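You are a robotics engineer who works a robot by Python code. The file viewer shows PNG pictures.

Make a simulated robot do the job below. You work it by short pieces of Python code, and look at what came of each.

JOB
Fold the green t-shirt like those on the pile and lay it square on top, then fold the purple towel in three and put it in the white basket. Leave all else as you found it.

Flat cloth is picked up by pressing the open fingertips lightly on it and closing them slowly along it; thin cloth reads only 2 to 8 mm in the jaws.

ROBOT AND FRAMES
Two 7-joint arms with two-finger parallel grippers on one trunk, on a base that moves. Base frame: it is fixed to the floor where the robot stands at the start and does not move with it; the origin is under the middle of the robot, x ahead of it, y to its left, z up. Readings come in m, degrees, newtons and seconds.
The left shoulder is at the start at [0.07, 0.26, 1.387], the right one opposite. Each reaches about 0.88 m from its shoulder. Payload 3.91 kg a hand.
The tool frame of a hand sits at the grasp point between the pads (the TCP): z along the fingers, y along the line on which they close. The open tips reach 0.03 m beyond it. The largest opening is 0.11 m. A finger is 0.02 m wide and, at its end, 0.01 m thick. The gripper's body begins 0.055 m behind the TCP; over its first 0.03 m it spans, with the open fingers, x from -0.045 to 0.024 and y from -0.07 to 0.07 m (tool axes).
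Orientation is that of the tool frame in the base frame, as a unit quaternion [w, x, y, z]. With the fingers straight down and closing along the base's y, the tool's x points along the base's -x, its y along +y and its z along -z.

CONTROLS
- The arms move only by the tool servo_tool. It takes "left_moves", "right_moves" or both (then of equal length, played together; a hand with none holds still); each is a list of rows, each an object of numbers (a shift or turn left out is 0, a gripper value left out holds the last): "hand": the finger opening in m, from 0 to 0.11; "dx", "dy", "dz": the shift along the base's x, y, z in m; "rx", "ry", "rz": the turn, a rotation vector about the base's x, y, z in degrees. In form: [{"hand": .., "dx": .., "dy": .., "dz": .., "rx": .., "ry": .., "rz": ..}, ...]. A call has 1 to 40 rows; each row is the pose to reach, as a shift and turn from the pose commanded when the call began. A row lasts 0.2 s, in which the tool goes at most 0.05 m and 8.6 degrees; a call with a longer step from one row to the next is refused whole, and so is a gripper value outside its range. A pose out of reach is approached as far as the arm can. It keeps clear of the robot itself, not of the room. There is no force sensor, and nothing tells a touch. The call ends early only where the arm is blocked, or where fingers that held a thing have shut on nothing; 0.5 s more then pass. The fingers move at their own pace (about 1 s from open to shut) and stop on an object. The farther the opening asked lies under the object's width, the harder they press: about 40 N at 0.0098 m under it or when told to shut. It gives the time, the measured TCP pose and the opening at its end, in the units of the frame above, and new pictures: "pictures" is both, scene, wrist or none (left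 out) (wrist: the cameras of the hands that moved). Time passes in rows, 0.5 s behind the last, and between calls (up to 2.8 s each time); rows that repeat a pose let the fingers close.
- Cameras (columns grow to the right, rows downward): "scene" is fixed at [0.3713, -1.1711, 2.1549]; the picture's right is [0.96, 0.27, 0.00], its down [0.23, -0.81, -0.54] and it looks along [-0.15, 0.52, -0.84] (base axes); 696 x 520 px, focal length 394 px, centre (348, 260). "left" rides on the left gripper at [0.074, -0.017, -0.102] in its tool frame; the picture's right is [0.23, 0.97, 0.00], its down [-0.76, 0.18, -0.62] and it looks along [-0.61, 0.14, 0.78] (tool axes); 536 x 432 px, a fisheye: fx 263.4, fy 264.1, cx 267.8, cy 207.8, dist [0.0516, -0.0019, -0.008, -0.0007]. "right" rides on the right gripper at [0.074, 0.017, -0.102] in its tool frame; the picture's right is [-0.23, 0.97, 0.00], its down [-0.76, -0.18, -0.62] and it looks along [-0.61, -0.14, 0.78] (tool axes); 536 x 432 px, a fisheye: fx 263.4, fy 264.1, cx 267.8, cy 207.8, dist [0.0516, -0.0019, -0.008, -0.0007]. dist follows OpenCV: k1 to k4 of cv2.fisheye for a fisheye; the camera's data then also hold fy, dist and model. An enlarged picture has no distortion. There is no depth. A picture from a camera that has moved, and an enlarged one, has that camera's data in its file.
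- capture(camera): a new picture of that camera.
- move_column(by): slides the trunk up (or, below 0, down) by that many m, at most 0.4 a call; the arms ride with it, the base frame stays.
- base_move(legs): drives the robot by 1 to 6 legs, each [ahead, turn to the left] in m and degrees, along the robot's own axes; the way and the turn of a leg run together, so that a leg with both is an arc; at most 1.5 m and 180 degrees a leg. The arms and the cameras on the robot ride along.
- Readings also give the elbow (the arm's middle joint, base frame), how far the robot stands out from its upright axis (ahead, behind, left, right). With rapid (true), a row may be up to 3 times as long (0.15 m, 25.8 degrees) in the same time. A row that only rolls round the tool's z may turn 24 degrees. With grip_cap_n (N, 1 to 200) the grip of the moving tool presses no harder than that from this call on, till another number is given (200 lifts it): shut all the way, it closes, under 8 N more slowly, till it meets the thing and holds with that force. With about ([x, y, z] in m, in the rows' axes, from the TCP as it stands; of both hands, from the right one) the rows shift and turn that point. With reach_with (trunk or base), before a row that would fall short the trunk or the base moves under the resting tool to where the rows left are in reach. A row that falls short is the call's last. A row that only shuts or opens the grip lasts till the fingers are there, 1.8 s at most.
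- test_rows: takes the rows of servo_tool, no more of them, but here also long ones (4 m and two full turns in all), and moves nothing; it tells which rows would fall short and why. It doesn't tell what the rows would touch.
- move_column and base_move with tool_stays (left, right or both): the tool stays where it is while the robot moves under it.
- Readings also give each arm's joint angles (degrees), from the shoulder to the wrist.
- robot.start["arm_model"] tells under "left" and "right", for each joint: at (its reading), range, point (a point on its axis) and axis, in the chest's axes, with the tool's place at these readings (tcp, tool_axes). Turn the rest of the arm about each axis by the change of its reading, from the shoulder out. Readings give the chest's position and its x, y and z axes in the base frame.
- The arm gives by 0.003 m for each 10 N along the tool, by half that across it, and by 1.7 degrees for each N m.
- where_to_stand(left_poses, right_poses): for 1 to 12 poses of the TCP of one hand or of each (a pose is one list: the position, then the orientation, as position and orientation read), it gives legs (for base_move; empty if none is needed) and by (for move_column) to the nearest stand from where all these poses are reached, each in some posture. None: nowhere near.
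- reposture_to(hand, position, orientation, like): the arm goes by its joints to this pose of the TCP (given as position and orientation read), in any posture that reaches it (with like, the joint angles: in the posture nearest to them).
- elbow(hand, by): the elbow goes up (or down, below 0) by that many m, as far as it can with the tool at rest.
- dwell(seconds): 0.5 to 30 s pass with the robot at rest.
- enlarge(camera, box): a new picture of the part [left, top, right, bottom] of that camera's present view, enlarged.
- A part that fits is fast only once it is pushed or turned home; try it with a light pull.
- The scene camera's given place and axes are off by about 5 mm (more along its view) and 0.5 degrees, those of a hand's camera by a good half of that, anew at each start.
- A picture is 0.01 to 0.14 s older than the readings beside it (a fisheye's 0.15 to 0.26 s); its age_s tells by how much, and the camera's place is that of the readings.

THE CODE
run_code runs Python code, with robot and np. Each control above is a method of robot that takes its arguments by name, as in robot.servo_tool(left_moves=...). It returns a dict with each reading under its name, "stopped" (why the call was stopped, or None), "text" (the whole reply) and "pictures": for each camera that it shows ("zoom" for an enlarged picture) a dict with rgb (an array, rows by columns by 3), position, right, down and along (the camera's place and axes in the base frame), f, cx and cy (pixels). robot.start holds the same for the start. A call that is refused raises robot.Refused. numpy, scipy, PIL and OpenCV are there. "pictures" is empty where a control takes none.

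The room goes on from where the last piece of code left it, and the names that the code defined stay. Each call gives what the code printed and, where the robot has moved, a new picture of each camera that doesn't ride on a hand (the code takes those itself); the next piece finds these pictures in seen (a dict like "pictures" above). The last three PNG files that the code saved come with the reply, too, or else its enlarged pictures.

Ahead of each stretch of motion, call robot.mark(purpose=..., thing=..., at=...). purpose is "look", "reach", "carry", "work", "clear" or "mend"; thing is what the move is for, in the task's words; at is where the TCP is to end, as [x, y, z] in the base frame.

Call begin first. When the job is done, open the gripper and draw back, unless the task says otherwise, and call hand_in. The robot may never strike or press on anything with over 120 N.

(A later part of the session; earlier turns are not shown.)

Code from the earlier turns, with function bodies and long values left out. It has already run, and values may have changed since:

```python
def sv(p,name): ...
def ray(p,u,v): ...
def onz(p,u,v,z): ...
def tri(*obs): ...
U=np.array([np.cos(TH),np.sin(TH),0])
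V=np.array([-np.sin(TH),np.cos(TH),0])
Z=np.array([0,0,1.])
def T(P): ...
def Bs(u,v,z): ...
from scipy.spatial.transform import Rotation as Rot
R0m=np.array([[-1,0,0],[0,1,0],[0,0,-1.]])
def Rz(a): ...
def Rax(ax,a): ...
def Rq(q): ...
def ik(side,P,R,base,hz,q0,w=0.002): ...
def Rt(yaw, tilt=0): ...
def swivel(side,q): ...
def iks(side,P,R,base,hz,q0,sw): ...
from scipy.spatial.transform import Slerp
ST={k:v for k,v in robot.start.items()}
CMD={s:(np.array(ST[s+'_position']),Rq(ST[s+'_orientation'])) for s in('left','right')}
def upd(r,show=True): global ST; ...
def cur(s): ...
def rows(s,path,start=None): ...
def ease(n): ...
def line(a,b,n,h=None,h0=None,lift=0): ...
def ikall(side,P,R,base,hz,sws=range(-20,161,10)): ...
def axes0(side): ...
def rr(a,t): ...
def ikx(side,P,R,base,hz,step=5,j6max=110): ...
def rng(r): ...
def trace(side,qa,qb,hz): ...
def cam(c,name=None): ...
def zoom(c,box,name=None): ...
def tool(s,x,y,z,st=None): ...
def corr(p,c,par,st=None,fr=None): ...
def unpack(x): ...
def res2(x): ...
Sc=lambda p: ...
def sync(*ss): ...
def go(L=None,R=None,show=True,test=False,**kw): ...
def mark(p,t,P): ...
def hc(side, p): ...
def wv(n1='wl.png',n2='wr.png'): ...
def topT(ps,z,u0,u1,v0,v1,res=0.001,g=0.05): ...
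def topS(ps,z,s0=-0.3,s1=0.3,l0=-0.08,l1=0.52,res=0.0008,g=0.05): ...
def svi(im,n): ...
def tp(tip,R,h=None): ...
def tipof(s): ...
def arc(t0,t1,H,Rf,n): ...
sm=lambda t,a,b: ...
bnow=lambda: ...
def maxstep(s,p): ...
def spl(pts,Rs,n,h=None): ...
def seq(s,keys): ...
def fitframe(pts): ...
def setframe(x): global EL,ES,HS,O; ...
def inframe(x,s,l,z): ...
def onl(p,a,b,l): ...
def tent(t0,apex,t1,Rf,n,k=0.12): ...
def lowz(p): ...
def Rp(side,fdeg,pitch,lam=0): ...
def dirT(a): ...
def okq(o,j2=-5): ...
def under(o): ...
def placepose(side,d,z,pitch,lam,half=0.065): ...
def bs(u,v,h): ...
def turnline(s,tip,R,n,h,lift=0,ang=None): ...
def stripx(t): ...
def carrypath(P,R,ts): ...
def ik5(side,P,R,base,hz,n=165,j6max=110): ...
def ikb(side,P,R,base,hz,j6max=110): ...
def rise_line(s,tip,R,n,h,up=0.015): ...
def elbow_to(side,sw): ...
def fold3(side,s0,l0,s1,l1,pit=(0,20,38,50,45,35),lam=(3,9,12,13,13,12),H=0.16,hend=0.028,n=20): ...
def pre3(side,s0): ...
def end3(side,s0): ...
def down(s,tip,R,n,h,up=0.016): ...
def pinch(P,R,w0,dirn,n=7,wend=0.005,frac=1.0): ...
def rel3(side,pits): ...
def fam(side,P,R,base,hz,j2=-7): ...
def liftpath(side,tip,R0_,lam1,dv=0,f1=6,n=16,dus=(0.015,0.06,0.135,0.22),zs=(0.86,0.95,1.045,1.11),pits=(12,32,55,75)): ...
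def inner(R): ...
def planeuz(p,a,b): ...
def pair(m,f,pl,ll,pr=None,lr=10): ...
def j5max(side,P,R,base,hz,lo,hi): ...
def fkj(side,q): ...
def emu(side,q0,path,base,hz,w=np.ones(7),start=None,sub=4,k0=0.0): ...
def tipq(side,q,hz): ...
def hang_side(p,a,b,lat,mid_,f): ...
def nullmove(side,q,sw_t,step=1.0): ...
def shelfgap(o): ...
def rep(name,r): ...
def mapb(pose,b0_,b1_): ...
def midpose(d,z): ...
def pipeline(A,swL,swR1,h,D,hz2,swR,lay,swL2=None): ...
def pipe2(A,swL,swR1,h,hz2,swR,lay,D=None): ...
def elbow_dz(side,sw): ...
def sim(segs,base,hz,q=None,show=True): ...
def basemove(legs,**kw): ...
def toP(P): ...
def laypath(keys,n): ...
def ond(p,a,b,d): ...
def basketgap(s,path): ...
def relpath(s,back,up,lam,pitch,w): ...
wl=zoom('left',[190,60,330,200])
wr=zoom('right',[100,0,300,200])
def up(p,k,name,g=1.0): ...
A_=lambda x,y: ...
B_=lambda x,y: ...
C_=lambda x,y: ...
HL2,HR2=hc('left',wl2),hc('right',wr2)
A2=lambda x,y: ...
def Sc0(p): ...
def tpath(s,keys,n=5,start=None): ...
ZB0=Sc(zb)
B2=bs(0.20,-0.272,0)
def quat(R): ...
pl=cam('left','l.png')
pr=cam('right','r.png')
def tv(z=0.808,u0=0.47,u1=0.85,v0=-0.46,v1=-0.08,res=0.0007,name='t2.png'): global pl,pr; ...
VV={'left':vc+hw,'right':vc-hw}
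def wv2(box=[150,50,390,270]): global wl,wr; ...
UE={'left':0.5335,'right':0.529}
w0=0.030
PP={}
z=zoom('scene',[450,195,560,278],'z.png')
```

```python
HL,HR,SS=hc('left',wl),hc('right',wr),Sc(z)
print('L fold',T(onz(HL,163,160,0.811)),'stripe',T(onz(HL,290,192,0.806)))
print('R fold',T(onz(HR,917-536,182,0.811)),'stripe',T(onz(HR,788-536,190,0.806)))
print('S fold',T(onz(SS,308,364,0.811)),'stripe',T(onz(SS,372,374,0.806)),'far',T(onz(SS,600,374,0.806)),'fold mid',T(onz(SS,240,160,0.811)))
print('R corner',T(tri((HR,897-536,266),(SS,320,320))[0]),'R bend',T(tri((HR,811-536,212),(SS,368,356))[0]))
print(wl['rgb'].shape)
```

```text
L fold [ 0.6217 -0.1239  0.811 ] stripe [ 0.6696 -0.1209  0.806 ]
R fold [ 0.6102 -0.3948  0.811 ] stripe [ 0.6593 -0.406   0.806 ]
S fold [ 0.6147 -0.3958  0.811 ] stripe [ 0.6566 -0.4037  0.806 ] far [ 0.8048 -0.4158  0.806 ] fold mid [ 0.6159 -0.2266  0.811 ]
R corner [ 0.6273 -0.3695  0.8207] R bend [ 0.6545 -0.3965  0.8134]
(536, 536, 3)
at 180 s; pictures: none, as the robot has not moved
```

```python
for s in VV:
    t0=tipof(s); R_=CMD[s][1]; e=UE[s]; sg=1 if s=='left' else -1
    PP[s]=seq(s,[(t0+U*0.004,R_,1,0.014),(t0+U*0.009-Z*0.002,Rp(s,0,-20,0),1,0.02),(Bs(e+0.175,VV[s]+sg*0.005,0.8165),Rp(s,0,-10,0),3,0.02),(Bs(e+0.205,VV[s]+sg*0.008,0.817),Rp(s,0,-3,0),3,0.02)])
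sim(PP,bnow(),ST['chest position'][2])
mark('work','purple towel',PP['right'][-1][0])
r=go(PP['left'],PP['right']); wv2([100,30,440,290]); z=zoom('scene',[450,195,560,278],'z.png')
```

```text
left err 0.000 j2min 0 j3 122 j5 67 j6 25 j4min 50 shelf 0.108 Ez 1.23 | end sw 128 q [76, 7, -119, 65, -58, 2, 62]
right err 0.000 j2min -5 j3 125 j5 66 j6 28 j4min 47 shelf 0.113 Ez 1.23 | end sw 130 q [76, 2, -121, 63, -57, 4, 64]
left SL [-0.4462  0.1858  0.8467] T [ 0.7419 -0.1578  0.8467] w 0.0206 q [76.2, 6.1, -120.4, 64.4, -56.9, 3.3, 62.4] elbow [ 0.6349 -0.0045  1.245 ]
right SL [-0.2309  0.1951  0.8466] T [ 0.7371 -0.3732  0.8466] w 0.0197 q [75.8, 2.6, -120.3, 62.4, -57.7, 3.6, 63.5] elbow [ 0.6326 -0.5294  1.242 ]
base [0.2803, -0.1879, 19.7] [ 0.1977 -0.2735] chest z 1.3505 t 181.9
at 182 s; pictures: scene, w.png, z.png
```

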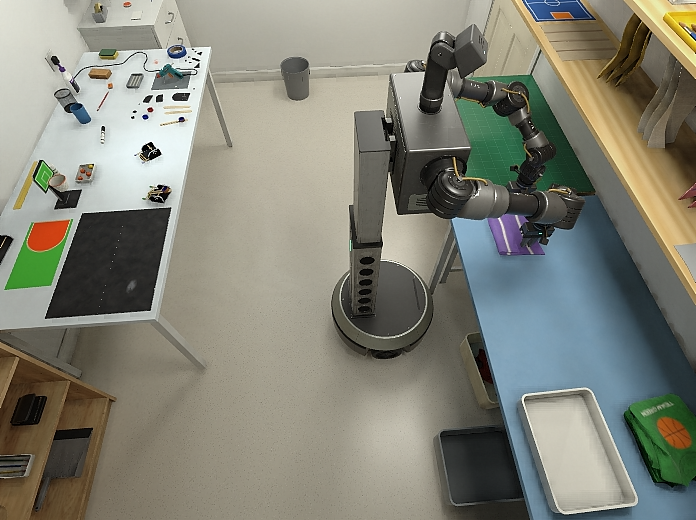

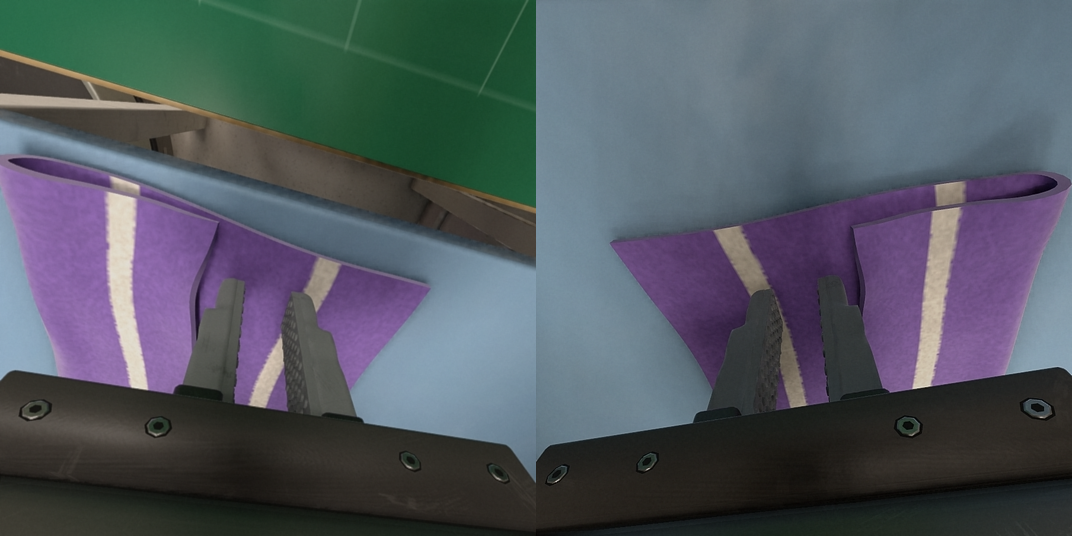

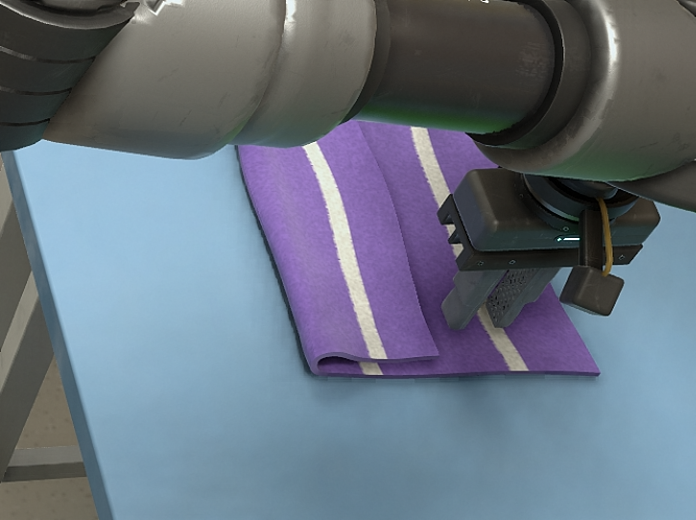

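```python
def tv2(z=0.806,u0=0.59,u1=0.85,res=0.0004,name='t2.png'):
    global pl,pr
    pl=cam('left');pr=cam('right')
    svi(np.hstack([np.array(topT([hc('left',pl)],z,u0,u1,-0.27,-0.10,res=res,g=0.02)),np.array(topT([hc('right',pr)],z,u0,u1,-0.44,-0.27,res=res,g=0.02))]),name)
tv2()
HL,HR,SS=hc('left',wl),hc('right',wr),Sc(z)
print('R flap corner',T(tri((HR,853-536,228),(SS,438,356))[0]),'far corner',T(tri((HR,611-536,241),(SS,600,373))[0]))
print(T(onz(HR,853-536,228,0.811)),T(onz(HL,218,222,0.811)),T(onz(HL,430,287,0.806)),T(onz(HR,611-536,241,0.806)))
```

```text
R flap corner [ 0.7027 -0.3967  0.8086] far corner [ 0.8029 -0.4192  0.8136]
[ 0.7037 -0.399   0.811 ] [ 0.7113 -0.1254  0.811 ] [ 0.8173 -0.1322  0.806 ] [ 0.81   -0.4178  0.806 ]
at 182 s; pictures: t2.png
```

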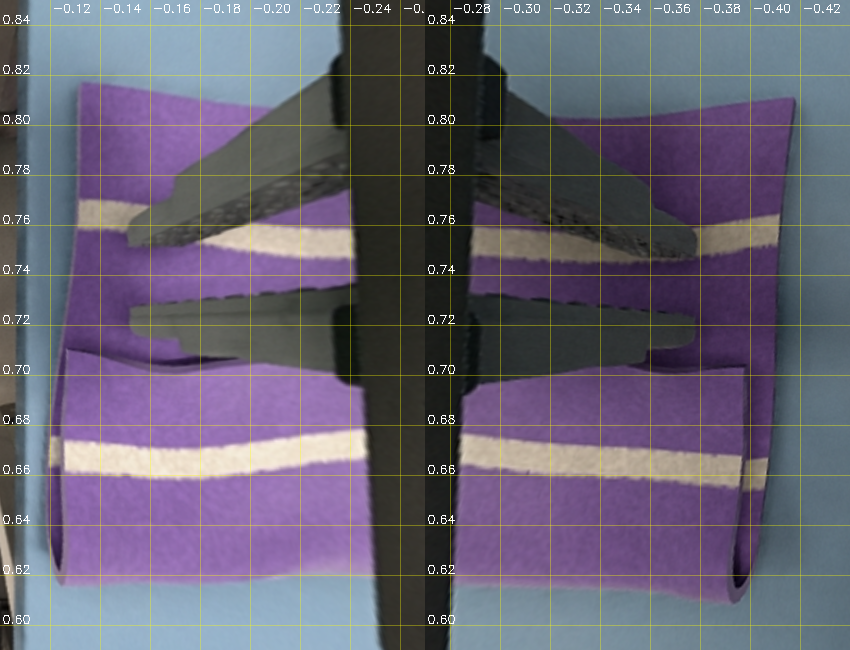

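```python
VV={'left':-0.171,'right':-0.376}; UF={'left':0.8115,'right':0.805}
for s in VV:
    PP[s]=line(CMD[s],tp(Bs(UF[s]-0.003-w0/2,VV[s],0.816),Rp(s,0,-1,0))[:2],4,h=w0,lift=0.004)
sim(PP,bnow(),ST['chest position'][2])
mark('reach','purple towel',PP['right'][-1][0])
r=go(PP['left'],PP['right']); wv2(); tv2(u0=0.72,u1=0.85)
```

```text
left err 0.000 j2min -1 j3 123 j5 56 j6 11 j4min 45 shelf 0.094 Ez 1.24 | end sw 140 q [75, -1, -124, 46, -56, 12, 56]
right err 0.000 j2min -3 j3 124 j5 57 j6 11 j4min 45 shelf 0.099 Ez 1.24 | end sw 140 q [75, -3, -124, 45, -56, 12, 56]
left SL [-0.432   0.1319  0.8448] T [ 0.7961 -0.1709  0.8448] w 0.0304 q [74.5, -2.5, -123.9, 42.8, -56.3, 12.9, 53.8] elbow [ 0.6289 -0.061   1.233 ]
right SL [-0.2277  0.1424  0.8444] T [ 0.7898 -0.3753  0.8444] w 0.0296 q [74.5, -3.1, -123.5, 43.9, -56.3, 12.2, 54.7] elbow [ 0.6272 -0.4922  1.233 ]
base [0.2803, -0.1879, 19.7] [ 0.1977 -0.2735] chest z 1.3505 t 183.0
at 183 s; pictures: scene, w.png, t2.png
```

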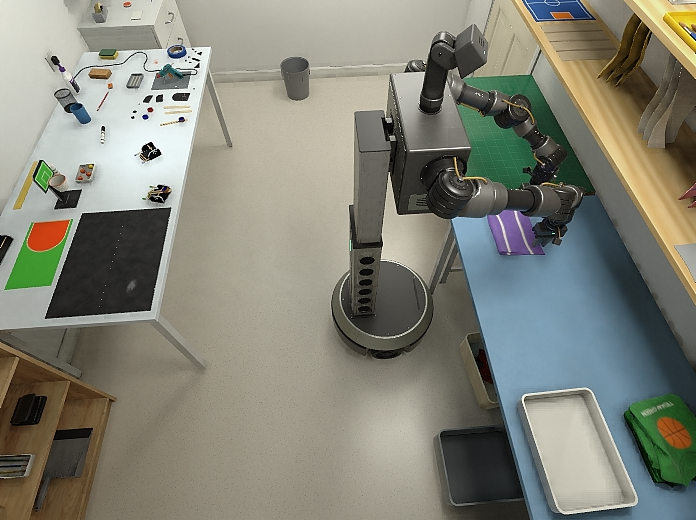

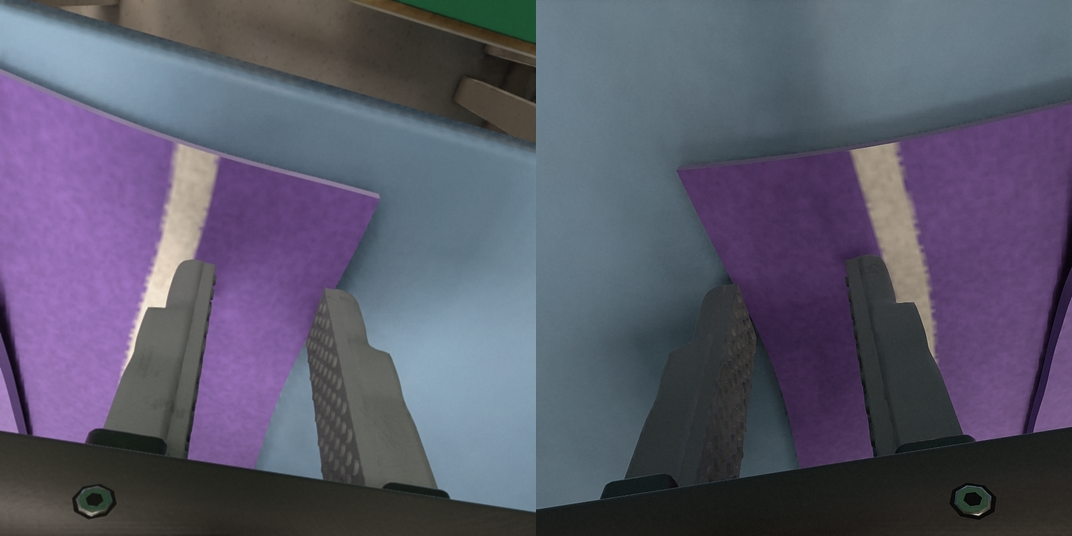

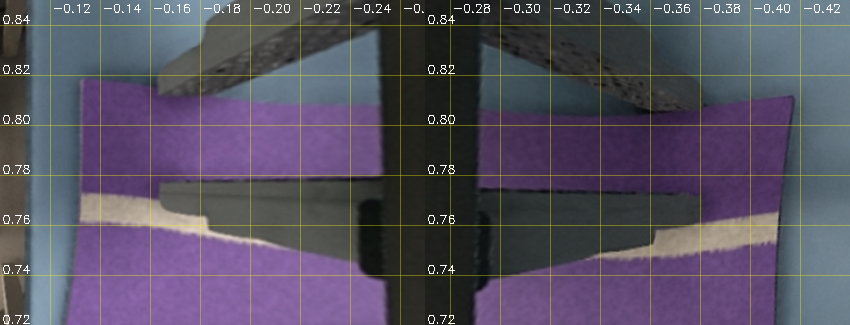

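```python
for s in VV:
    R_=Rp(s,0,-1,0); tip=Bs(UF[s]-0.004-w0/2,VV[s],0.8029); P_=tp(tip,R_)[0]
    PP[s]=[(P_+Z*0.005,R_,w0),(P_,R_,w0),(P_,R_,w0)]+pinch(P_,R_,w0,-U,n=6,wend=0.008)
mark('reach','purple towel',PP['right'][-1][0])
r=go(PP['left'],PP['right']); wv2()
```

```text
left SL [-0.4318  0.1435  0.8342] T [ 0.7845 -0.1713  0.8342] w 0.0055 q [73.6, -1.2, -122.8, 45.9, -55.7, 9.7, 55.0] elbow [ 0.6279 -0.0521  1.227 ]
right SL [-0.2288  0.1542  0.8341] T [ 0.778  -0.3745  0.8341] w 0.0049 q [74.3, -2.2, -125.0, 47.9, -53.9, 10.5, 57.8] elbow [ 0.627  -0.4985  1.231 ]
base [0.2803, -0.1879, 19.7] [ 0.1977 -0.2735] chest z 1.35 t 185.3
at 185 s; pictures: scene, w.png
```

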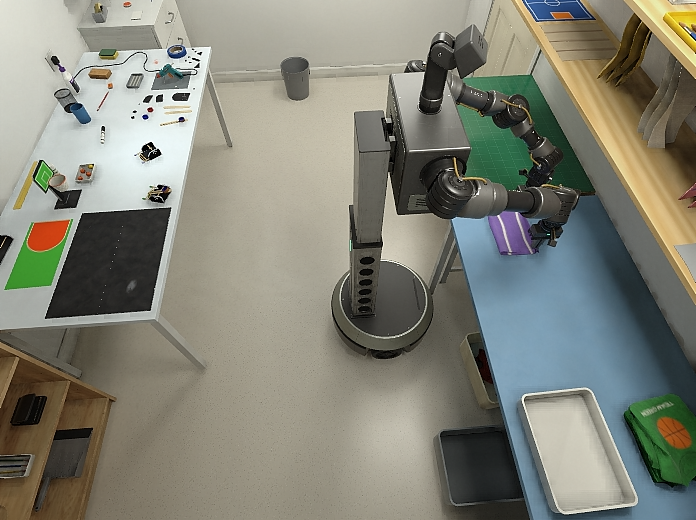

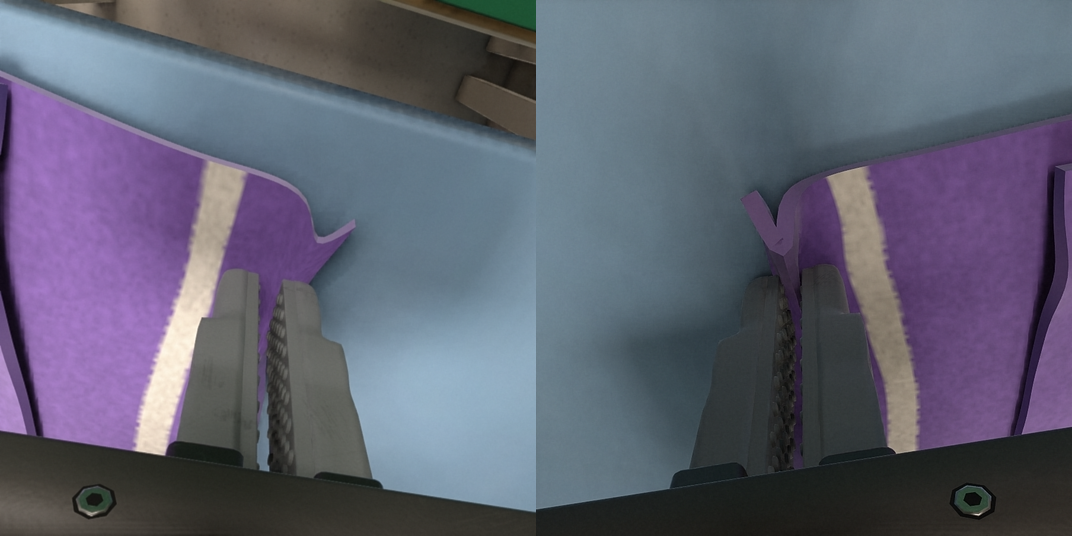

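```python
UF={'left':0.813,'right':0.8065}
for s in VV:
    t0=tipof(s); e=UF[s]
    apex=Bs(e-0.089,VV[s]+0.004,0.866); t1=Bs(e-0.152,VV[s]+0.008,0.827)
    PP[s]=tent(t0,apex,t1,lambda t,s=s:Rp(s,0,-1+33*min(1,t*1.15),0),12)
    print(maxstep(s,PP[s]))
sim(PP,bnow(),ST['chest position'][2]); tt=go(PP['left'],PP['right'],test=True); print(tt[:300])
if tt.startswith('every'):
    mark('work','purple towel',PP['right'][-1][0])
    r=go(PP['left'],PP['right']); wv2([130,30,410,270]); z=zoom('scene',[450,195,560,278],'z.png')
```

```text
(np.float64(0.018), np.float64(4.0))
(np.float64(0.018), np.float64(4.0))
left err 0.000 j2min 2 j3 125 j5 59 j6 59 j4min 55 shelf 0.106 Ez 1.21 | end sw 121 q [71, 10, -126, 105, -59, -60, 95]
right err 0.000 j2min 0 j3 127 j5 61 j6 57 j4min 55 shelf 0.111 Ez 1.22 | end sw 122 q [72, 4, -128, 103, -62, -57, 101]
every row is in reach
left SL [-0.4429  0.2812  0.8515] T [ 0.6466 -0.1631  0.8515] w 0.0049 q [71.6, 9.9, -126.3, 104.9, -57.8, -58.9, 94.4] elbow [0.6234 0.0221 1.214 ]
right SL [-0.2386  0.2916  0.8516] T [ 0.6405 -0.3675  0.8516] w 0.0046 q [70.0, 6.2, -123.9, 102.9, -62.9, -58.7, 97.6] elbow [ 0.6182 -0.5539  1.204 ]
base [0.2803, -0.1879, 19.7] [ 0.1977 -0.2735] chest z 1.3499 t 188.3
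at 188 s; pictures: scene, w.png, z.png
```

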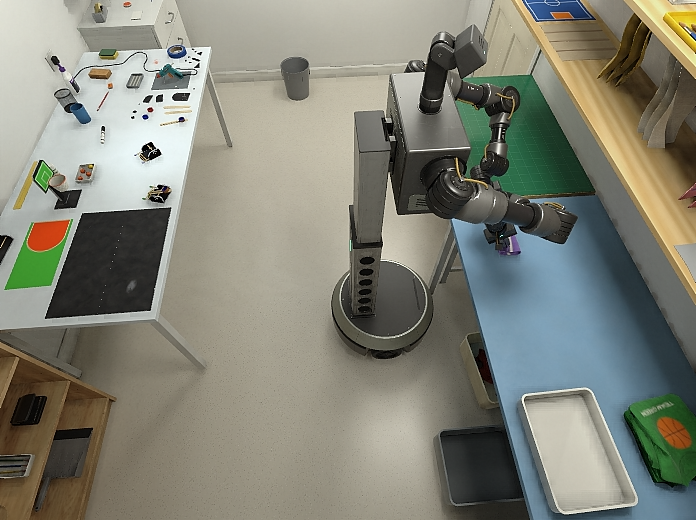

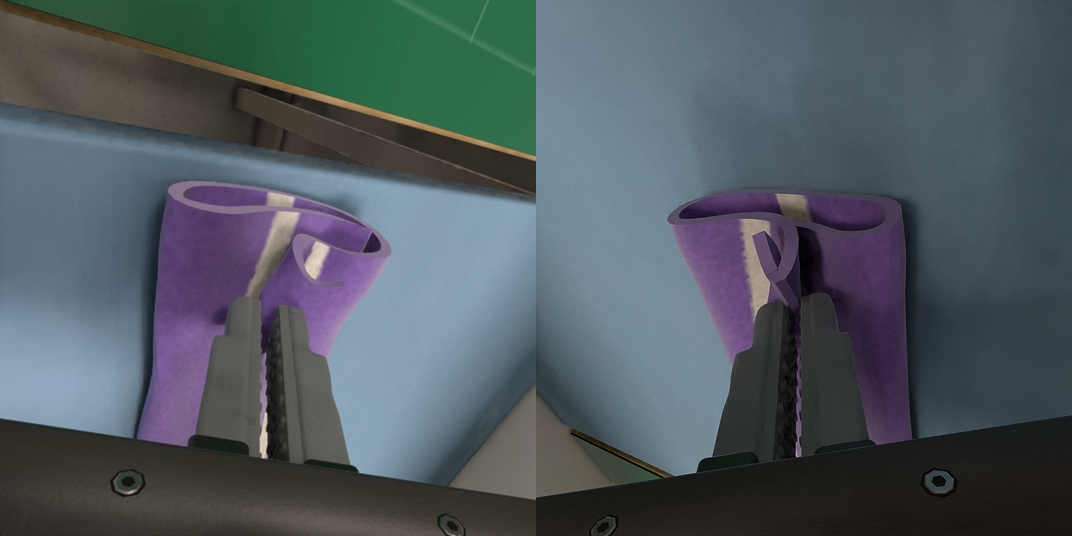

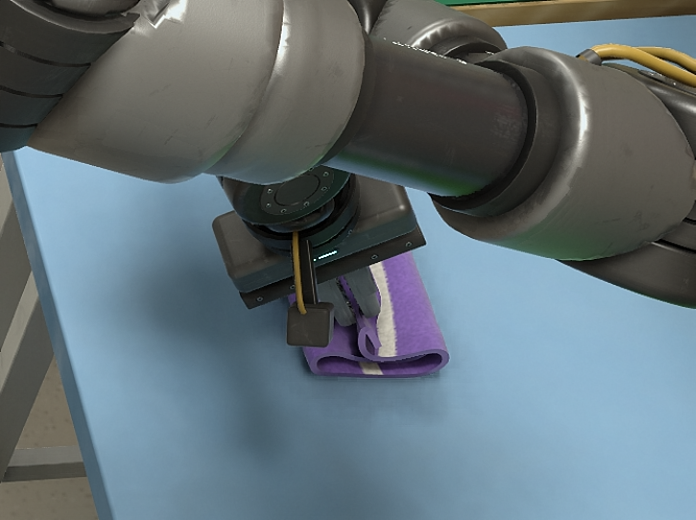

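```python
HL,HR,SS=hc('left',wl),hc('right',wr),Sc(z)
for nm,obs in dict(top1=[(HR,865-536,236),(SS,330,352)],ext1=[(HR,902-536,210),(SS,308,366)],ext2=[(HR,668-536,218),(SS,449,360)],top2=[(HR,695-536,226),(SS,432,352)]).items():
    X,e=tri(*obs); print(nm,T(X),np.round(e,4))
print(T(onz(HL,168,192,0.812)),T(onz(HL,391,252,0.812)),T(onz(HR,902-536,210,0.812)),T(onz(HR,668-536,218,0.812)))
for zz in (0.815,0.82,0.825): print(T(onz(HL,205,210,zz)),T(onz(HR,865-536,236,zz)))
```

```text
top1 [ 0.6199 -0.4024  0.8345] [0.0003 0.0003]
ext1 [ 0.6133 -0.4025  0.8186] [0.0028 0.0028]
ext2 [ 0.697  -0.4106  0.8311] [0.0019 0.0019]
top2 [ 0.6869 -0.4055  0.8308] [0. 0.]
[ 0.6254 -0.1207  0.812 ] [ 0.7349 -0.1386  0.812 ] [ 0.6186 -0.4011  0.812 ] [ 0.7237 -0.4028  0.812 ]
[ 0.6363 -0.1241  0.815 ] [ 0.63   -0.3947  0.815 ]
[ 0.6337 -0.1225  0.82  ] [ 0.6275 -0.3967  0.82  ]
[ 0.6311 -0.1209  0.825 ] [ 0.625  -0.3986  0.825 ]
at 188 s; pictures: none, as the robot has not moved
```

```python
for s in VV:
    t0=tipof(s); R_=CMD[s][1]; e=UF[s]; v_=T(t0)[1]
    PP[s]=seq(s,[(t0-U*0.004+Z*0.001,R_,1,0.014),(t0-U*0.009+Z*0.003,Rp(s,0,27,0),1,0.02),(Bs(e-0.182,v_,0.8325),Rp(s,0,14,0),3,0.02),(Bs(e-0.208,v_,0.835),Rp(s,0,8,0),3,0.02)])
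sim(PP,bnow(),ST['chest position'][2])
mark('work','purple towel',PP['right'][-1][0])
r=go(PP['left'],PP['right']); wv2([100,30,440,290]); z=zoom('scene',[450,195,560,278],'z.png')
```

```text
left err 0.000 j2min 9 j3 125 j5 62 j6 59 j4min 105 shelf 0.144 Ez 1.21 | end sw 118 q [75, 13, -120, 107, -62, -32, 93]
right err 0.000 j2min 5 j3 123 j5 65 j6 59 j4min 103 shelf 0.152 Ez 1.20 | end sw 114 q [73, 9, -117, 105, -66, -32, 94]
left SL [-0.444   0.3253  0.8644] T [ 0.6025 -0.1629  0.8644] w 0.02 q [75.0, 12.6, -119.9, 106.4, -62.2, -30.9, 92.5] elbow [0.6293 0.038  1.238 ]
right SL [-0.2389  0.3363  0.8637] T [ 0.5958 -0.3682  0.8637] w 0.0206 q [72.4, 9.9, -116.2, 104.8, -66.2, -32.1, 93.6] elbow [ 0.6238 -0.5762  1.222 ]
base [0.2803, -0.1879, 19.7] [ 0.1977 -0.2735] chest z 1.3498 t 190.5
at 191 s; pictures: scene, w.png, z.png
```

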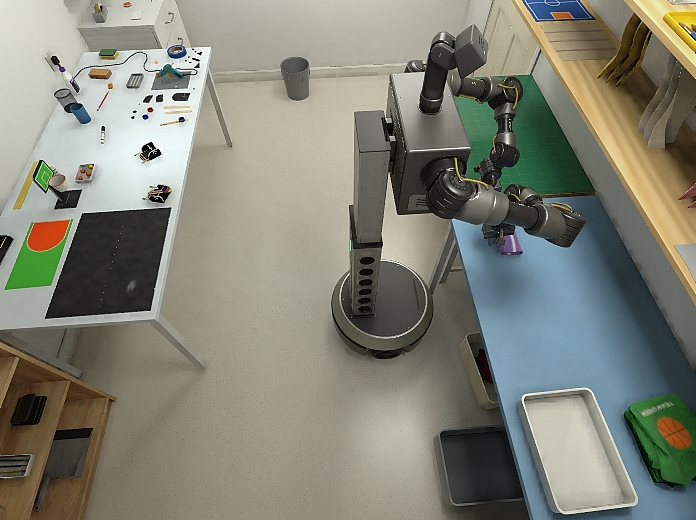

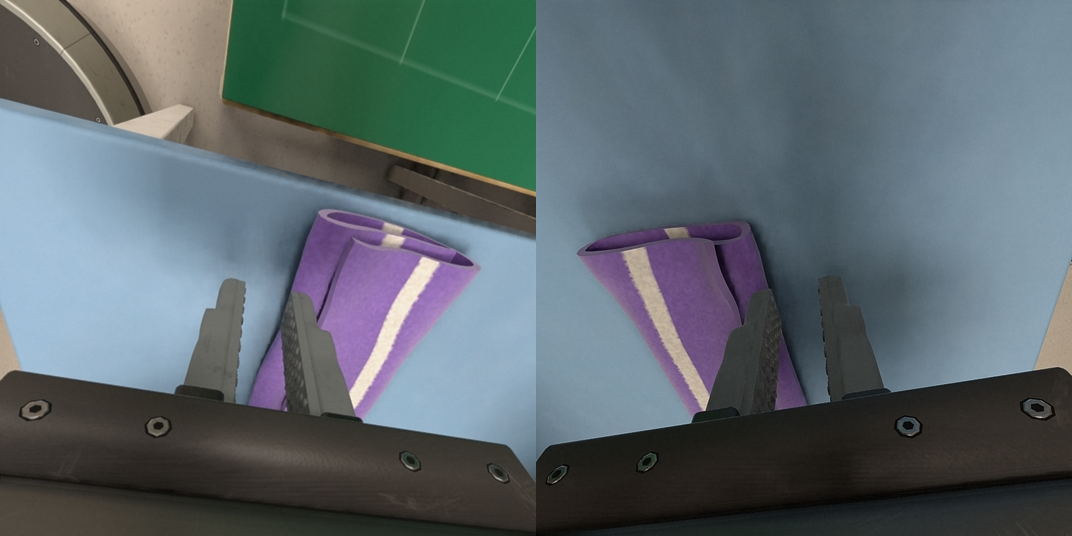

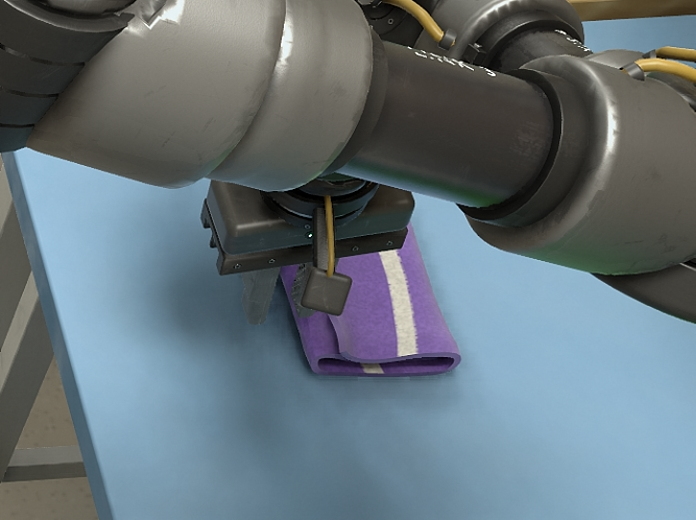

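```python
wl=zoom('left',[270,130,420,260]); wr=zoom('right',[115,130,265,260]); svi(np.hstack([wl['rgb'],wr['rgb']]),'w.png')
tv2(z=0.815,u0=0.57,u1=0.77)
```

```text
at 191 s; pictures: w.png, t2.png
```

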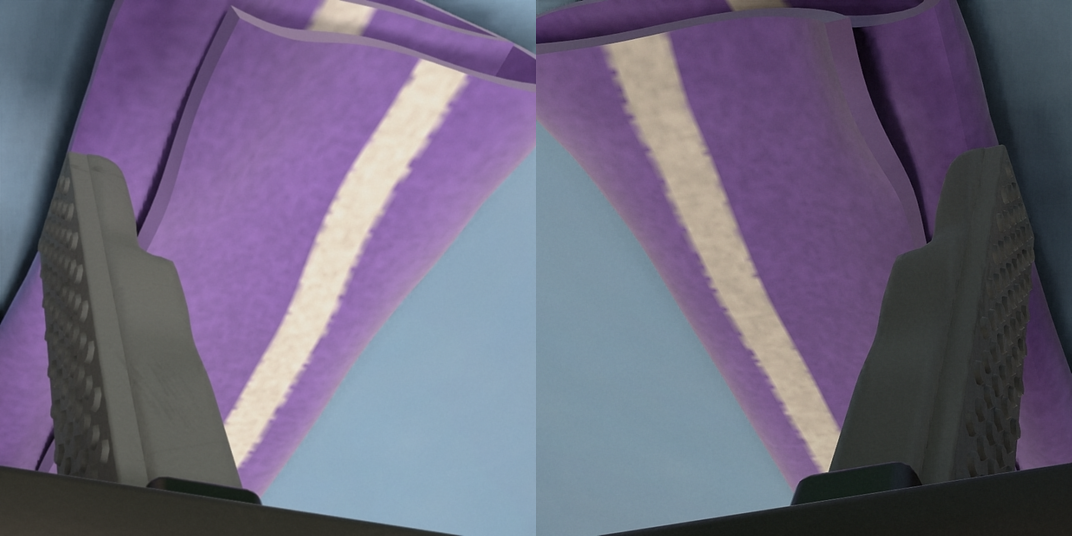

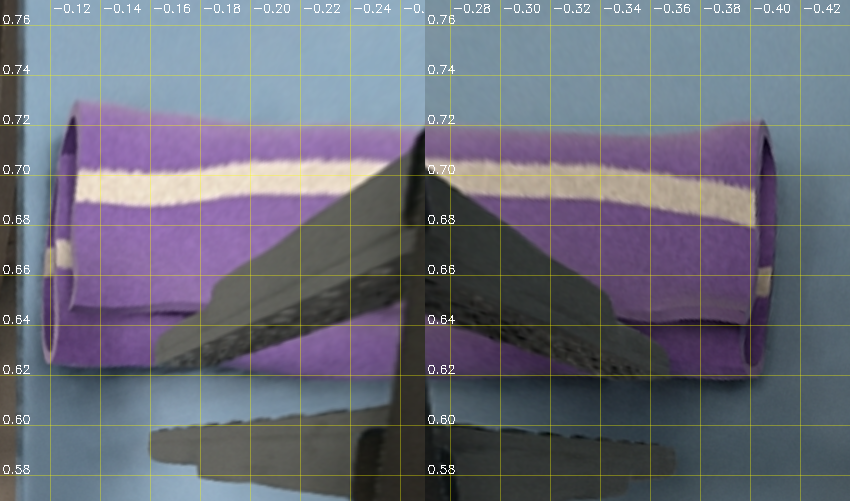

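```python
print('table/wall corner',T(onz(*B2(245,462),0.803)),'right end',T(onz(*B2(790,165),0.803)))
print('left cam far wall',T(onz(*A2(10,152),0.803)))
for nm,(x,y),zz in [('rim NL',(122,52),0.862),('rim FL',(378,27),0.862),('rim FR',(556,466),0.862),('rim NR',(268,500),0.862),('in left',(250,45),0.862),('in right',(420,471),0.862),('in near',(197,290),0.862),('in far',(462,270),0.862),('floor left',(240,60),0.807),('floor far',(425,270),0.807),('floor FR',(500,455),0.807),('floor FL',(345,53),0.807)]:
    print(nm,T(onz(ZB0,x,y,zz)))
pl=cam('left','l.png');pr=cam('right','r.png')
svi(np.array(topT([ZB0],0.862,0.46,0.80,-1.33,-0.92,res=0.0006)),'t.png')
```

```text
Traceback (most recent call last):
  File "code150", line 1, in <module>
    print('table/wall corner',T(onz(*B2(245,462),0.803)),'right end',T(onz(*B2(790,165),0.803)))
                                     ~~^^^^^^^^^
TypeError: 'tuple' object is not callable
at 191 s; pictures: none, as the robot has not moved
```

```python
B2_=lambda x,y:(HR2,y/1.5,535-x/1.5)
print('table/wall corner',T(onz(*B2_(245,462),0.803)),'right end',T(onz(*B2_(790,165),0.803)))
print('left cam far wall',T(onz(*A2(10,152),0.803)))
for nm,(x,y),zz in [('in left',(250,45),0.862),('in right',(420,471),0.862),('in near',(197,290),0.862),('in far',(462,270),0.862),('floor left',(240,60),0.807),('floor far',(425,270),0.807),('floor FR',(500,455),0.807),('floor FL',(345,53),0.807)]:
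    print(nm,T(onz(ZB0,x,y,zz)))
pl=cam('left','l.png');pr=cam('right','r.png')
svi(np.array(topT([ZB0],0.862,0.46,0.80,-1.33,-0.92,res=0.0006)),'t.png')
```

```text
table/wall corner [ 1.146  -1.3494  0.803 ] right end [ 0.8533 -1.3397  0.803 ]
left cam far wall [ 1.0897 -1.3361  0.803 ]
in left [ 0.6225 -0.9662  0.862 ]
in right [ 0.6363 -1.2797  0.862 ]
in near [ 0.5119 -1.1478  0.862 ]
in far [ 0.7273 -1.1506  0.862 ]
floor left [ 0.6381 -0.9669  0.807 ]
floor far [ 0.7303 -1.1446  0.807 ]
floor FR [ 0.7329 -1.2763  0.807 ]
floor FL [ 0.7339 -0.9685  0.807 ]
at 191 s; pictures: l.png, r.png, t.png
```

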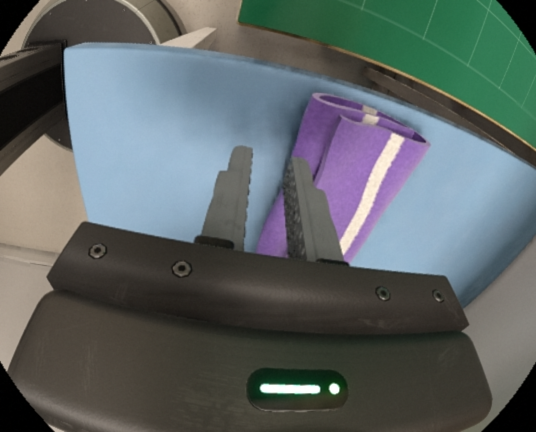

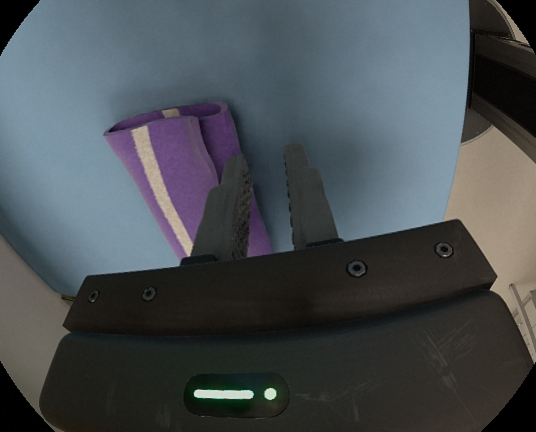

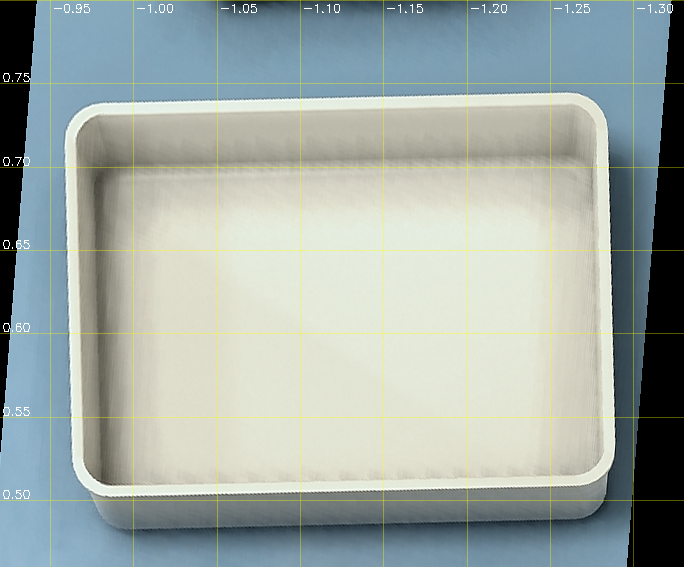

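```python
for x,y in ((0,245),(120,352),(240,456)):
    o,d=ray(*B2_(x,y)); t=(1.18-o@U)/(d@U); print(T(o+d*t))
zz_=zoom('left',[0,215,100,295],'z.png'); HZL=hc('left',zz_)
for k in ('L0','R0','zl','zr'):
    sv(globals()[k],k+'.png') if k in('L0','R0') else None
print(zz_['rgb'].shape)
```

```text
[ 1.18   -1.3798  1.0686]
[ 1.18   -1.3803  0.9353]
[ 1.18   -1.3831  0.796 ]
(536, 536, 3)
at 191 s; pictures: z.png, L0.png, R0.png
```

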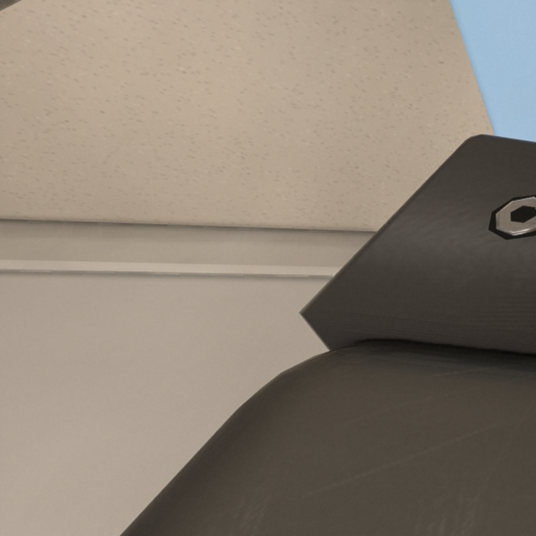

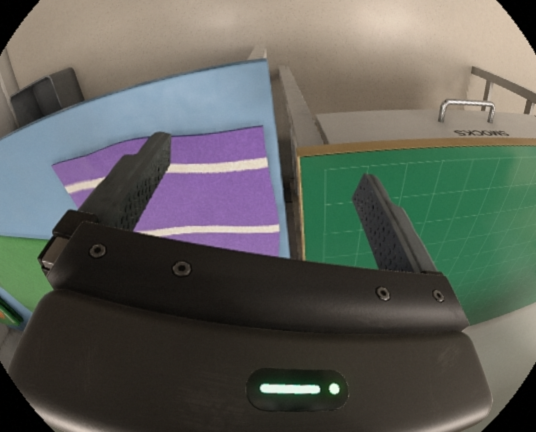

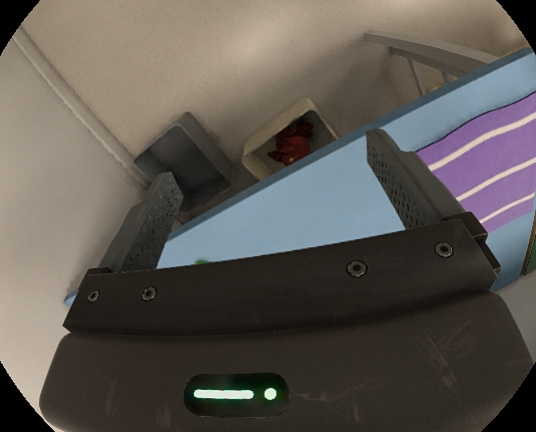

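```python
print([T(onz(HZL,x,y,0)) for x,y in ((0,219),(370,231))])
def Re(fdeg,cam_away=False,pitch=0,roll=0):
    """fingers down, closing along the lateral axis; camera toward the robot unless cam_away"""
    R=Rz(180)@R0m if cam_away else R0m
    return Rz(20.3+fdeg)@Rax([0,1,0],-pitch)@Rax([1,0,0],roll)@R
b_=bnow(); hz=ST['chest position'][2]
for ca in (False,True):
    for s,v_ in (('left',-0.139),('right',-0.388)):
        tgt=tp(Bs(0.675,v_,0.85),Re(0,ca))
        r=emu(s,ST[s+'_joint angles'],line(CMD[s],tgt[:2],8),b_,hz); print(ca,rep(s,r))
```

```text
[array([-0.8556, -1.3477,  0.    ]), array([-0.3034, -1.3493,  0.    ])]
False left err 0.000 j2min 13 j3 118 j5 70 j6 30 j4min 90 shelf 0.129 Ez 1.23 | end sw 110 q [72, 19, -104, 90, -70, -17, 161]
False right err 0.000 j2min 9 j3 114 j5 74 j6 30 j4min 85 shelf 0.128 Ez 1.21 | end sw 105 q [69, 14, -99, 86, -74, -19, 160]
True left err 0.000 j2min 11 j3 132 j5 60 j6 29 j4min 94 shelf 0.128 Ez 1.24 | end sw 135 q [87, 11, -132, 94, -47, -6, -8]
True right err 0.000 j2min 7 j3 128 j5 64 j6 30 j4min 90 shelf 0.131 Ez 1.23 | end sw 131 q [85, 7, -128, 90, -51, -6, -8]
at 191 s; pictures: none, as the robot has not moved
```

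```python
BC=Bs(0.623,-1.1235,0); fB=1.3; hs=0.108
def endpair(mid,f,pitch=0,h=None,half_=None):
    hh=hs if half_ is None else half_; lat=dirT(f+90)
    return dict(left=tp(mid+lat*hh,Re(f,True,pitch),h),right=tp(mid-lat*hh,Re(f,True,pitch),h))
def wallgap(r): return min(min(o['E']@V-0.075,o['J']@V-0.06,o['W']@V-0.06) for o in r)+1.365
# joints after the pick-up and lift
qc={}; cp=endpair(Bs(0.675,-0.264,0.935),0)
for s in ('left','right'):
    e0=endpair(Bs(0.675,-0.264,0.81),0)[s]
    r=emu(s,ST[s+'_joint angles'],line(CMD[s],e0[:2],8)+line(e0[:2],cp[s][:2],4),b_,hz); qc[s]=r[-1]['q']; print(rep(s,r))
res=[]
for ang in (20,30,40,50,60,70):
    ub_=0.39-0.335*np.cos(np.radians(ang)); vb_=-0.945+0.335*np.sin(np.radians(ang))
    for h_ in (-55,-45,-35,-25):
        for hz_ in (1.35,1.28):
            B=bs(ub_,vb_,h_); out=[]; ok=True
            for s in ('left','right'):
                a=mapb(cp[s][:2],b_,B); a=(a[0],a[1])
                r0=emu(s,qc[s],[(a[0],a[1],None)],B,hz_,sub=4)
                p=line(a,endpair(BC+Z*0.935,fB)[s][:2],6)+line(endpair(BC+Z*0.935,fB)[s][:2],endpair(BC+Z*0.815,fB)[s][:2],3)
                r=r0+emu(s,r0[-1]['q'],p,B,hz_,sub=2); Q=np.array([o['q'] for o in r])
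                out.append((round(max(o['err'] for o in r),3),int(Q[:,1].min()),int(Q[:,3].min()),int(np.abs(Q[:,2]).max()),round(wallgap(r),3),round(min(map(shelfgap,r)),2)))
            if max(o[0] for o in out)<0.004: print(ang,round(ub_,3),round(vb_,3),h_,hz_,[[float(x) for x in o] for o in out])
```

```text
left err 0.000 j2min 6 j3 135 j5 59 j6 30 j4min 86 shelf 0.117 Ez 1.24 | end sw 135 q [97, 11, -129, 103, -51, -1, 0]
right err 0.000 j2min 3 j3 131 j5 64 j6 30 j4min 82 shelf 0.117 Ez 1.23 | end sw 132 q [95, 7, -125, 99, -55, 0, 0]
20 0.075 -0.83 -25 1.28 [[0.0, -3.0, 65.0, 130.0, 0.289, 0.18], [0.0, -8.0, 31.0, 146.0, 0.008, 0.18]]
30 0.1 -0.778 -25 1.28 [[0.0, -11.0, 55.0, 131.0, 0.289, 0.16], [0.0, 0.0, 40.0, 145.0, 0.051, 0.18]]
40 0.133 -0.73 -25 1.28 [[0.0, -21.0, 45.0, 133.0, 0.289, 0.13], [0.0, 7.0, 48.0, 143.0, 0.074, 0.18]]
50 0.175 -0.688 -35 1.28 [[0.0, -12.0, 59.0, 128.0, 0.289, 0.08], [0.0, -4.0, 26.0, 146.0, 0.074, 0.18]]
60 0.222 -0.655 -35 1.28 [[0.0, -20.0, 53.0, 129.0, 0.289, 0.04], [0.0, 6.0, 47.0, 144.0, 0.074, 0.18]]
70 0.275 -0.63 -45 1.28 [[0.0, -12.0, 67.0, 125.0, 0.289, 0.01], [0.0, -2.0, 36.0, 146.0, 0.074, 0.18]]
70 0.275 -0.63 -35 1.28 [[0.002, -22.0, 33.0, 125.0, 0.288, 0.01], [0.0, 8.0, 60.0, 142.0, 0.074, 0.18]]
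at 191 s; pictures: none, as the robot has not moved
```

```python
import itertools
res=[]
for ang,h_,hz_,pit,uc in itertools.product((20,28,36,45,55),(-40,-34,-28,-22),(1.35,1.30,1.25),(0,15),(0.595,)):
    ub_=0.39-0.335*np.cos(np.radians(ang)); vb_=-0.945+0.335*np.sin(np.radians(ang))
    B=bs(ub_,vb_,h_); out=[]; C_=Bs(uc,-1.1235,0)
    for s in ('left','right'):
        a=mapb(cp[s][:2],b_,B)
        r0=emu(s,qc[s],[(a[0],a[1],None)],B,hz_,sub=3)
        p=line(a,endpair(C_+Z*0.935,0,pit)[s][:2],5)+line(endpair(C_+Z*0.935,0,pit)[s][:2],endpair(C_+Z*0.815,0,pit)[s][:2],2)
        r=r0+emu(s,r0[-1]['q'],p,B,hz_,sub=2); Q=np.array([o['q'] for o in r])
        out.append((round(max(o['err'] for o in r),3),int(Q[:,1].min()),int(Q[:,3].min()),int(np.abs(Q[:,2]).max()),round(wallgap(r),3),round(min(map(shelfgap,r)),2)))
    o=np.array(out,float)
    if o[:,0].max()<0.003:
        sc_=min((o[:,1].min()+10)/10,(o[:,2].min()-25)/20,(148-o[:,3].max())/8,o[:,4].min()/0.06,o[:,5].min()/0.07)
        res.append((sc_,ang,round(ub_,3),round(vb_,3),h_,hz_,pit,o.tolist()))
res.sort(key=lambda x:-x[0])
for x in res[:14]: print(np.round(x[0],2),*x[1:])
```

```text
0.58 36 0.119 -0.748 -40 1.3 15 [[0.0, -2.0, 82.0, 132.0, 0.281, 0.13], [0.0, -3.0, 48.0, 137.0, 0.035, 0.26]]
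0.57 36 0.119 -0.748 -40 1.25 15 [[0.0, -1.0, 89.0, 130.0, 0.283, 0.13], [0.0, 0.0, 56.0, 134.0, 0.034, 0.26]]
0.53 28 0.094 -0.788 -28 1.25 0 [[0.0, -4.0, 72.0, 127.0, 0.29, 0.16], [0.0, 0.0, 51.0, 140.0, 0.032, 0.21]]
0.5 36 0.119 -0.748 -34 1.25 0 [[0.0, -2.0, 75.0, 126.0, 0.29, 0.13], [0.0, -5.0, 42.0, 144.0, 0.052, 0.21]]
0.4 28 0.094 -0.788 -28 1.3 0 [[0.0, -6.0, 65.0, 129.0, 0.29, 0.16], [0.0, -2.0, 42.0, 143.0, 0.035, 0.21]]
0.3 28 0.094 -0.788 -34 1.35 15 [[0.0, -4.0, 73.0, 133.0, 0.282, 0.16], [0.0, -2.0, 46.0, 139.0, 0.018, 0.26]]
0.3 36 0.119 -0.748 -40 1.35 15 [[0.0, -3.0, 74.0, 133.0, 0.281, 0.14], [0.0, -7.0, 34.0, 142.0, 0.038, 0.26]]
0.23 28 0.094 -0.788 -34 1.3 15 [[0.0, -2.0, 81.0, 132.0, 0.282, 0.15], [0.0, 1.0, 56.0, 136.0, 0.014, 0.26]]
0.2 20 0.075 -0.83 -22 1.3 0 [[0.0, -8.0, 63.0, 130.0, 0.29, 0.19], [0.0, 3.0, 53.0, 139.0, 0.013, 0.21]]
0.2 28 0.094 -0.788 -34 1.25 15 [[0.0, -1.0, 88.0, 130.0, 0.283, 0.15], [0.0, 3.0, 63.0, 133.0, 0.012, 0.26]]
0.2 36 0.119 -0.748 -34 1.25 15 [[0.0, -8.0, 81.0, 130.0, 0.286, 0.13], [0.0, 9.0, 67.0, 133.0, 0.034, 0.26]]
0.2 45 0.153 -0.708 -40 1.25 15 [[0.0, -8.0, 82.0, 129.0, 0.286, 0.1], [0.0, 6.0, 61.0, 134.0, 0.067, 0.26]]
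0.15 20 0.075 -0.83 -22 1.25 0 [[0.0, -6.0, 70.0, 128.0, 0.29, 0.19], [0.0, 5.0, 60.0, 137.0, 0.009, 0.21]]
0.1 36 0.119 -0.748 -34 1.3 15 [[0.0, -9.0, 74.0, 132.0, 0.285, 0.13], [0.0, 6.0, 60.0, 136.0, 0.037, 0.26]]
at 191 s; pictures: none, as the robot has not moved
```

```python
def Rend(s,f=0,pitch=0,roll=6):
    sg=1 if s=='left' else -1
    return Re(f,True,pitch,-sg*roll)
print([T(Rend(s)[:,2]) for s in ('left','right')])
w0=0.042; EV={'left':-0.1225,'right':-0.4045}; EU={'left':0.679,'right':0.674}
for s,sg in (('left',1),('right',-1)):
    t0=tipof(s); t1=Bs(EU[s],EV[s]-sg*w0/2,0.836); R0_=CMD[s][1]; R1=Rend(s)
    sl=Slerp([0,1],Rot.from_matrix([R0_,R1])); out=[]
    for t in ease(13):
        t=min(t,1); k=np.clip((t-0.08)/0.84,0,1); k=k*k*(3-2*k)
        tip=t0+(t1-t0)*k+Z*0.024*np.sin(np.pi*t)**0.7*(t<1)
        out.append(tp(tip,sl(t).as_matrix(),0.02+(w0-0.02)*min(1,max(0,(t-0.2)*2))))
    PP[s]=out; print(maxstep(s,out),[round(float((p[0]+p[1][:,2]*0.03)[2]),3) for p in out])
sim(PP,bnow(),ST['chest position'][2])
try: print(go(PP['left'],PP['right'],test=True)[:300])
except Exception as e: print(e)
```

```text
[array([-0.    , -0.1045, -0.9945]), array([ 0.    ,  0.1045, -0.9945])]
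(np.float64(0.014), np.float64(8.9)) [0.841, 0.846, 0.85, 0.854, 0.857, 0.859, 0.859, 0.858, 0.855, 0.851, 0.847, 0.842, 0.836]
(np.float64(0.014), np.float64(8.9)) [0.841, 0.846, 0.85, 0.854, 0.857, 0.859, 0.859, 0.858, 0.855, 0.851, 0.847, 0.842, 0.836]
left err 0.000 j2min 13 j3 130 j5 61 j6 31 j4min 92 shelf 0.132 Ez 1.24 | end sw 132 q [84, 15, -131, 93, -42, -6, -13]
right err 0.000 j2min 9 j3 126 j5 66 j6 31 j4min 90 shelf 0.137 Ez 1.23 | end sw 128 q [82, 12, -127, 90, -46, -7, -13]
every row is in reach
at 191 s; pictures: scene
```

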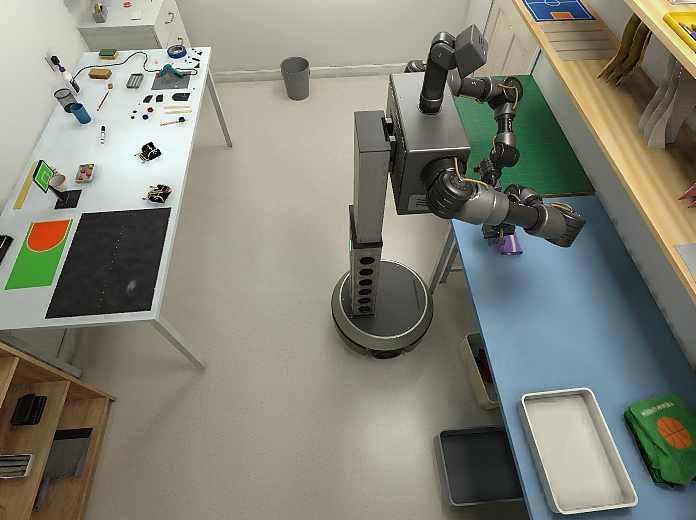

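```python
for s,sg in (('left',1),('right',-1)):
    t0=tipof(s); t1=Bs(EU[s],EV[s]-sg*w0/2,0.836); R0_=CMD[s][1]; R1=Rend(s)
    sl=Slerp([0,1],Rot.from_matrix([R0_,R1])); out=[]
    for t in ease(14):
        t=min(t,1); k=np.clip((t-0.08)/0.84,0,1); k=k*k*(3-2*k)
        tip=t0+(t1-t0)*k+Z*0.024*max(np.sin(np.pi*t),0)**0.7
        out.append(tp(tip,sl(t).as_matrix(),0.02+(w0-0.02)*min(1,max(0,(t-0.2)*2))))
    PP[s]=out
mark('reach','purple towel',PP['right'][-1][0])
r=go(PP['left'],PP['right']); wv2([110,30,430,280]); tv2(z=0.806,u0=0.59,u1=0.77)
```

```text
left SL [-0.4652  0.2468  0.8645] T [ 0.6805 -0.1401  0.8645] w 0.0412 q [80.2, 17.0, -123.8, 90.9, -47.7, -8.2, -16.9] elbow [0.6318 0.068  1.271 ]
right SL [-0.2187  0.2563  0.865 ] T [ 0.6761 -0.3867  0.865 ] w 0.0415 q [80.4, 12.8, -124.2, 89.8, -47.6, -7.7, -14.2] elbow [ 0.6342 -0.5971  1.271 ]
base [0.2803, -0.1879, 19.7] [ 0.1977 -0.2735] chest z 1.3509 t 193.8
at 194 s; pictures: scene, w.png, t2.png
```

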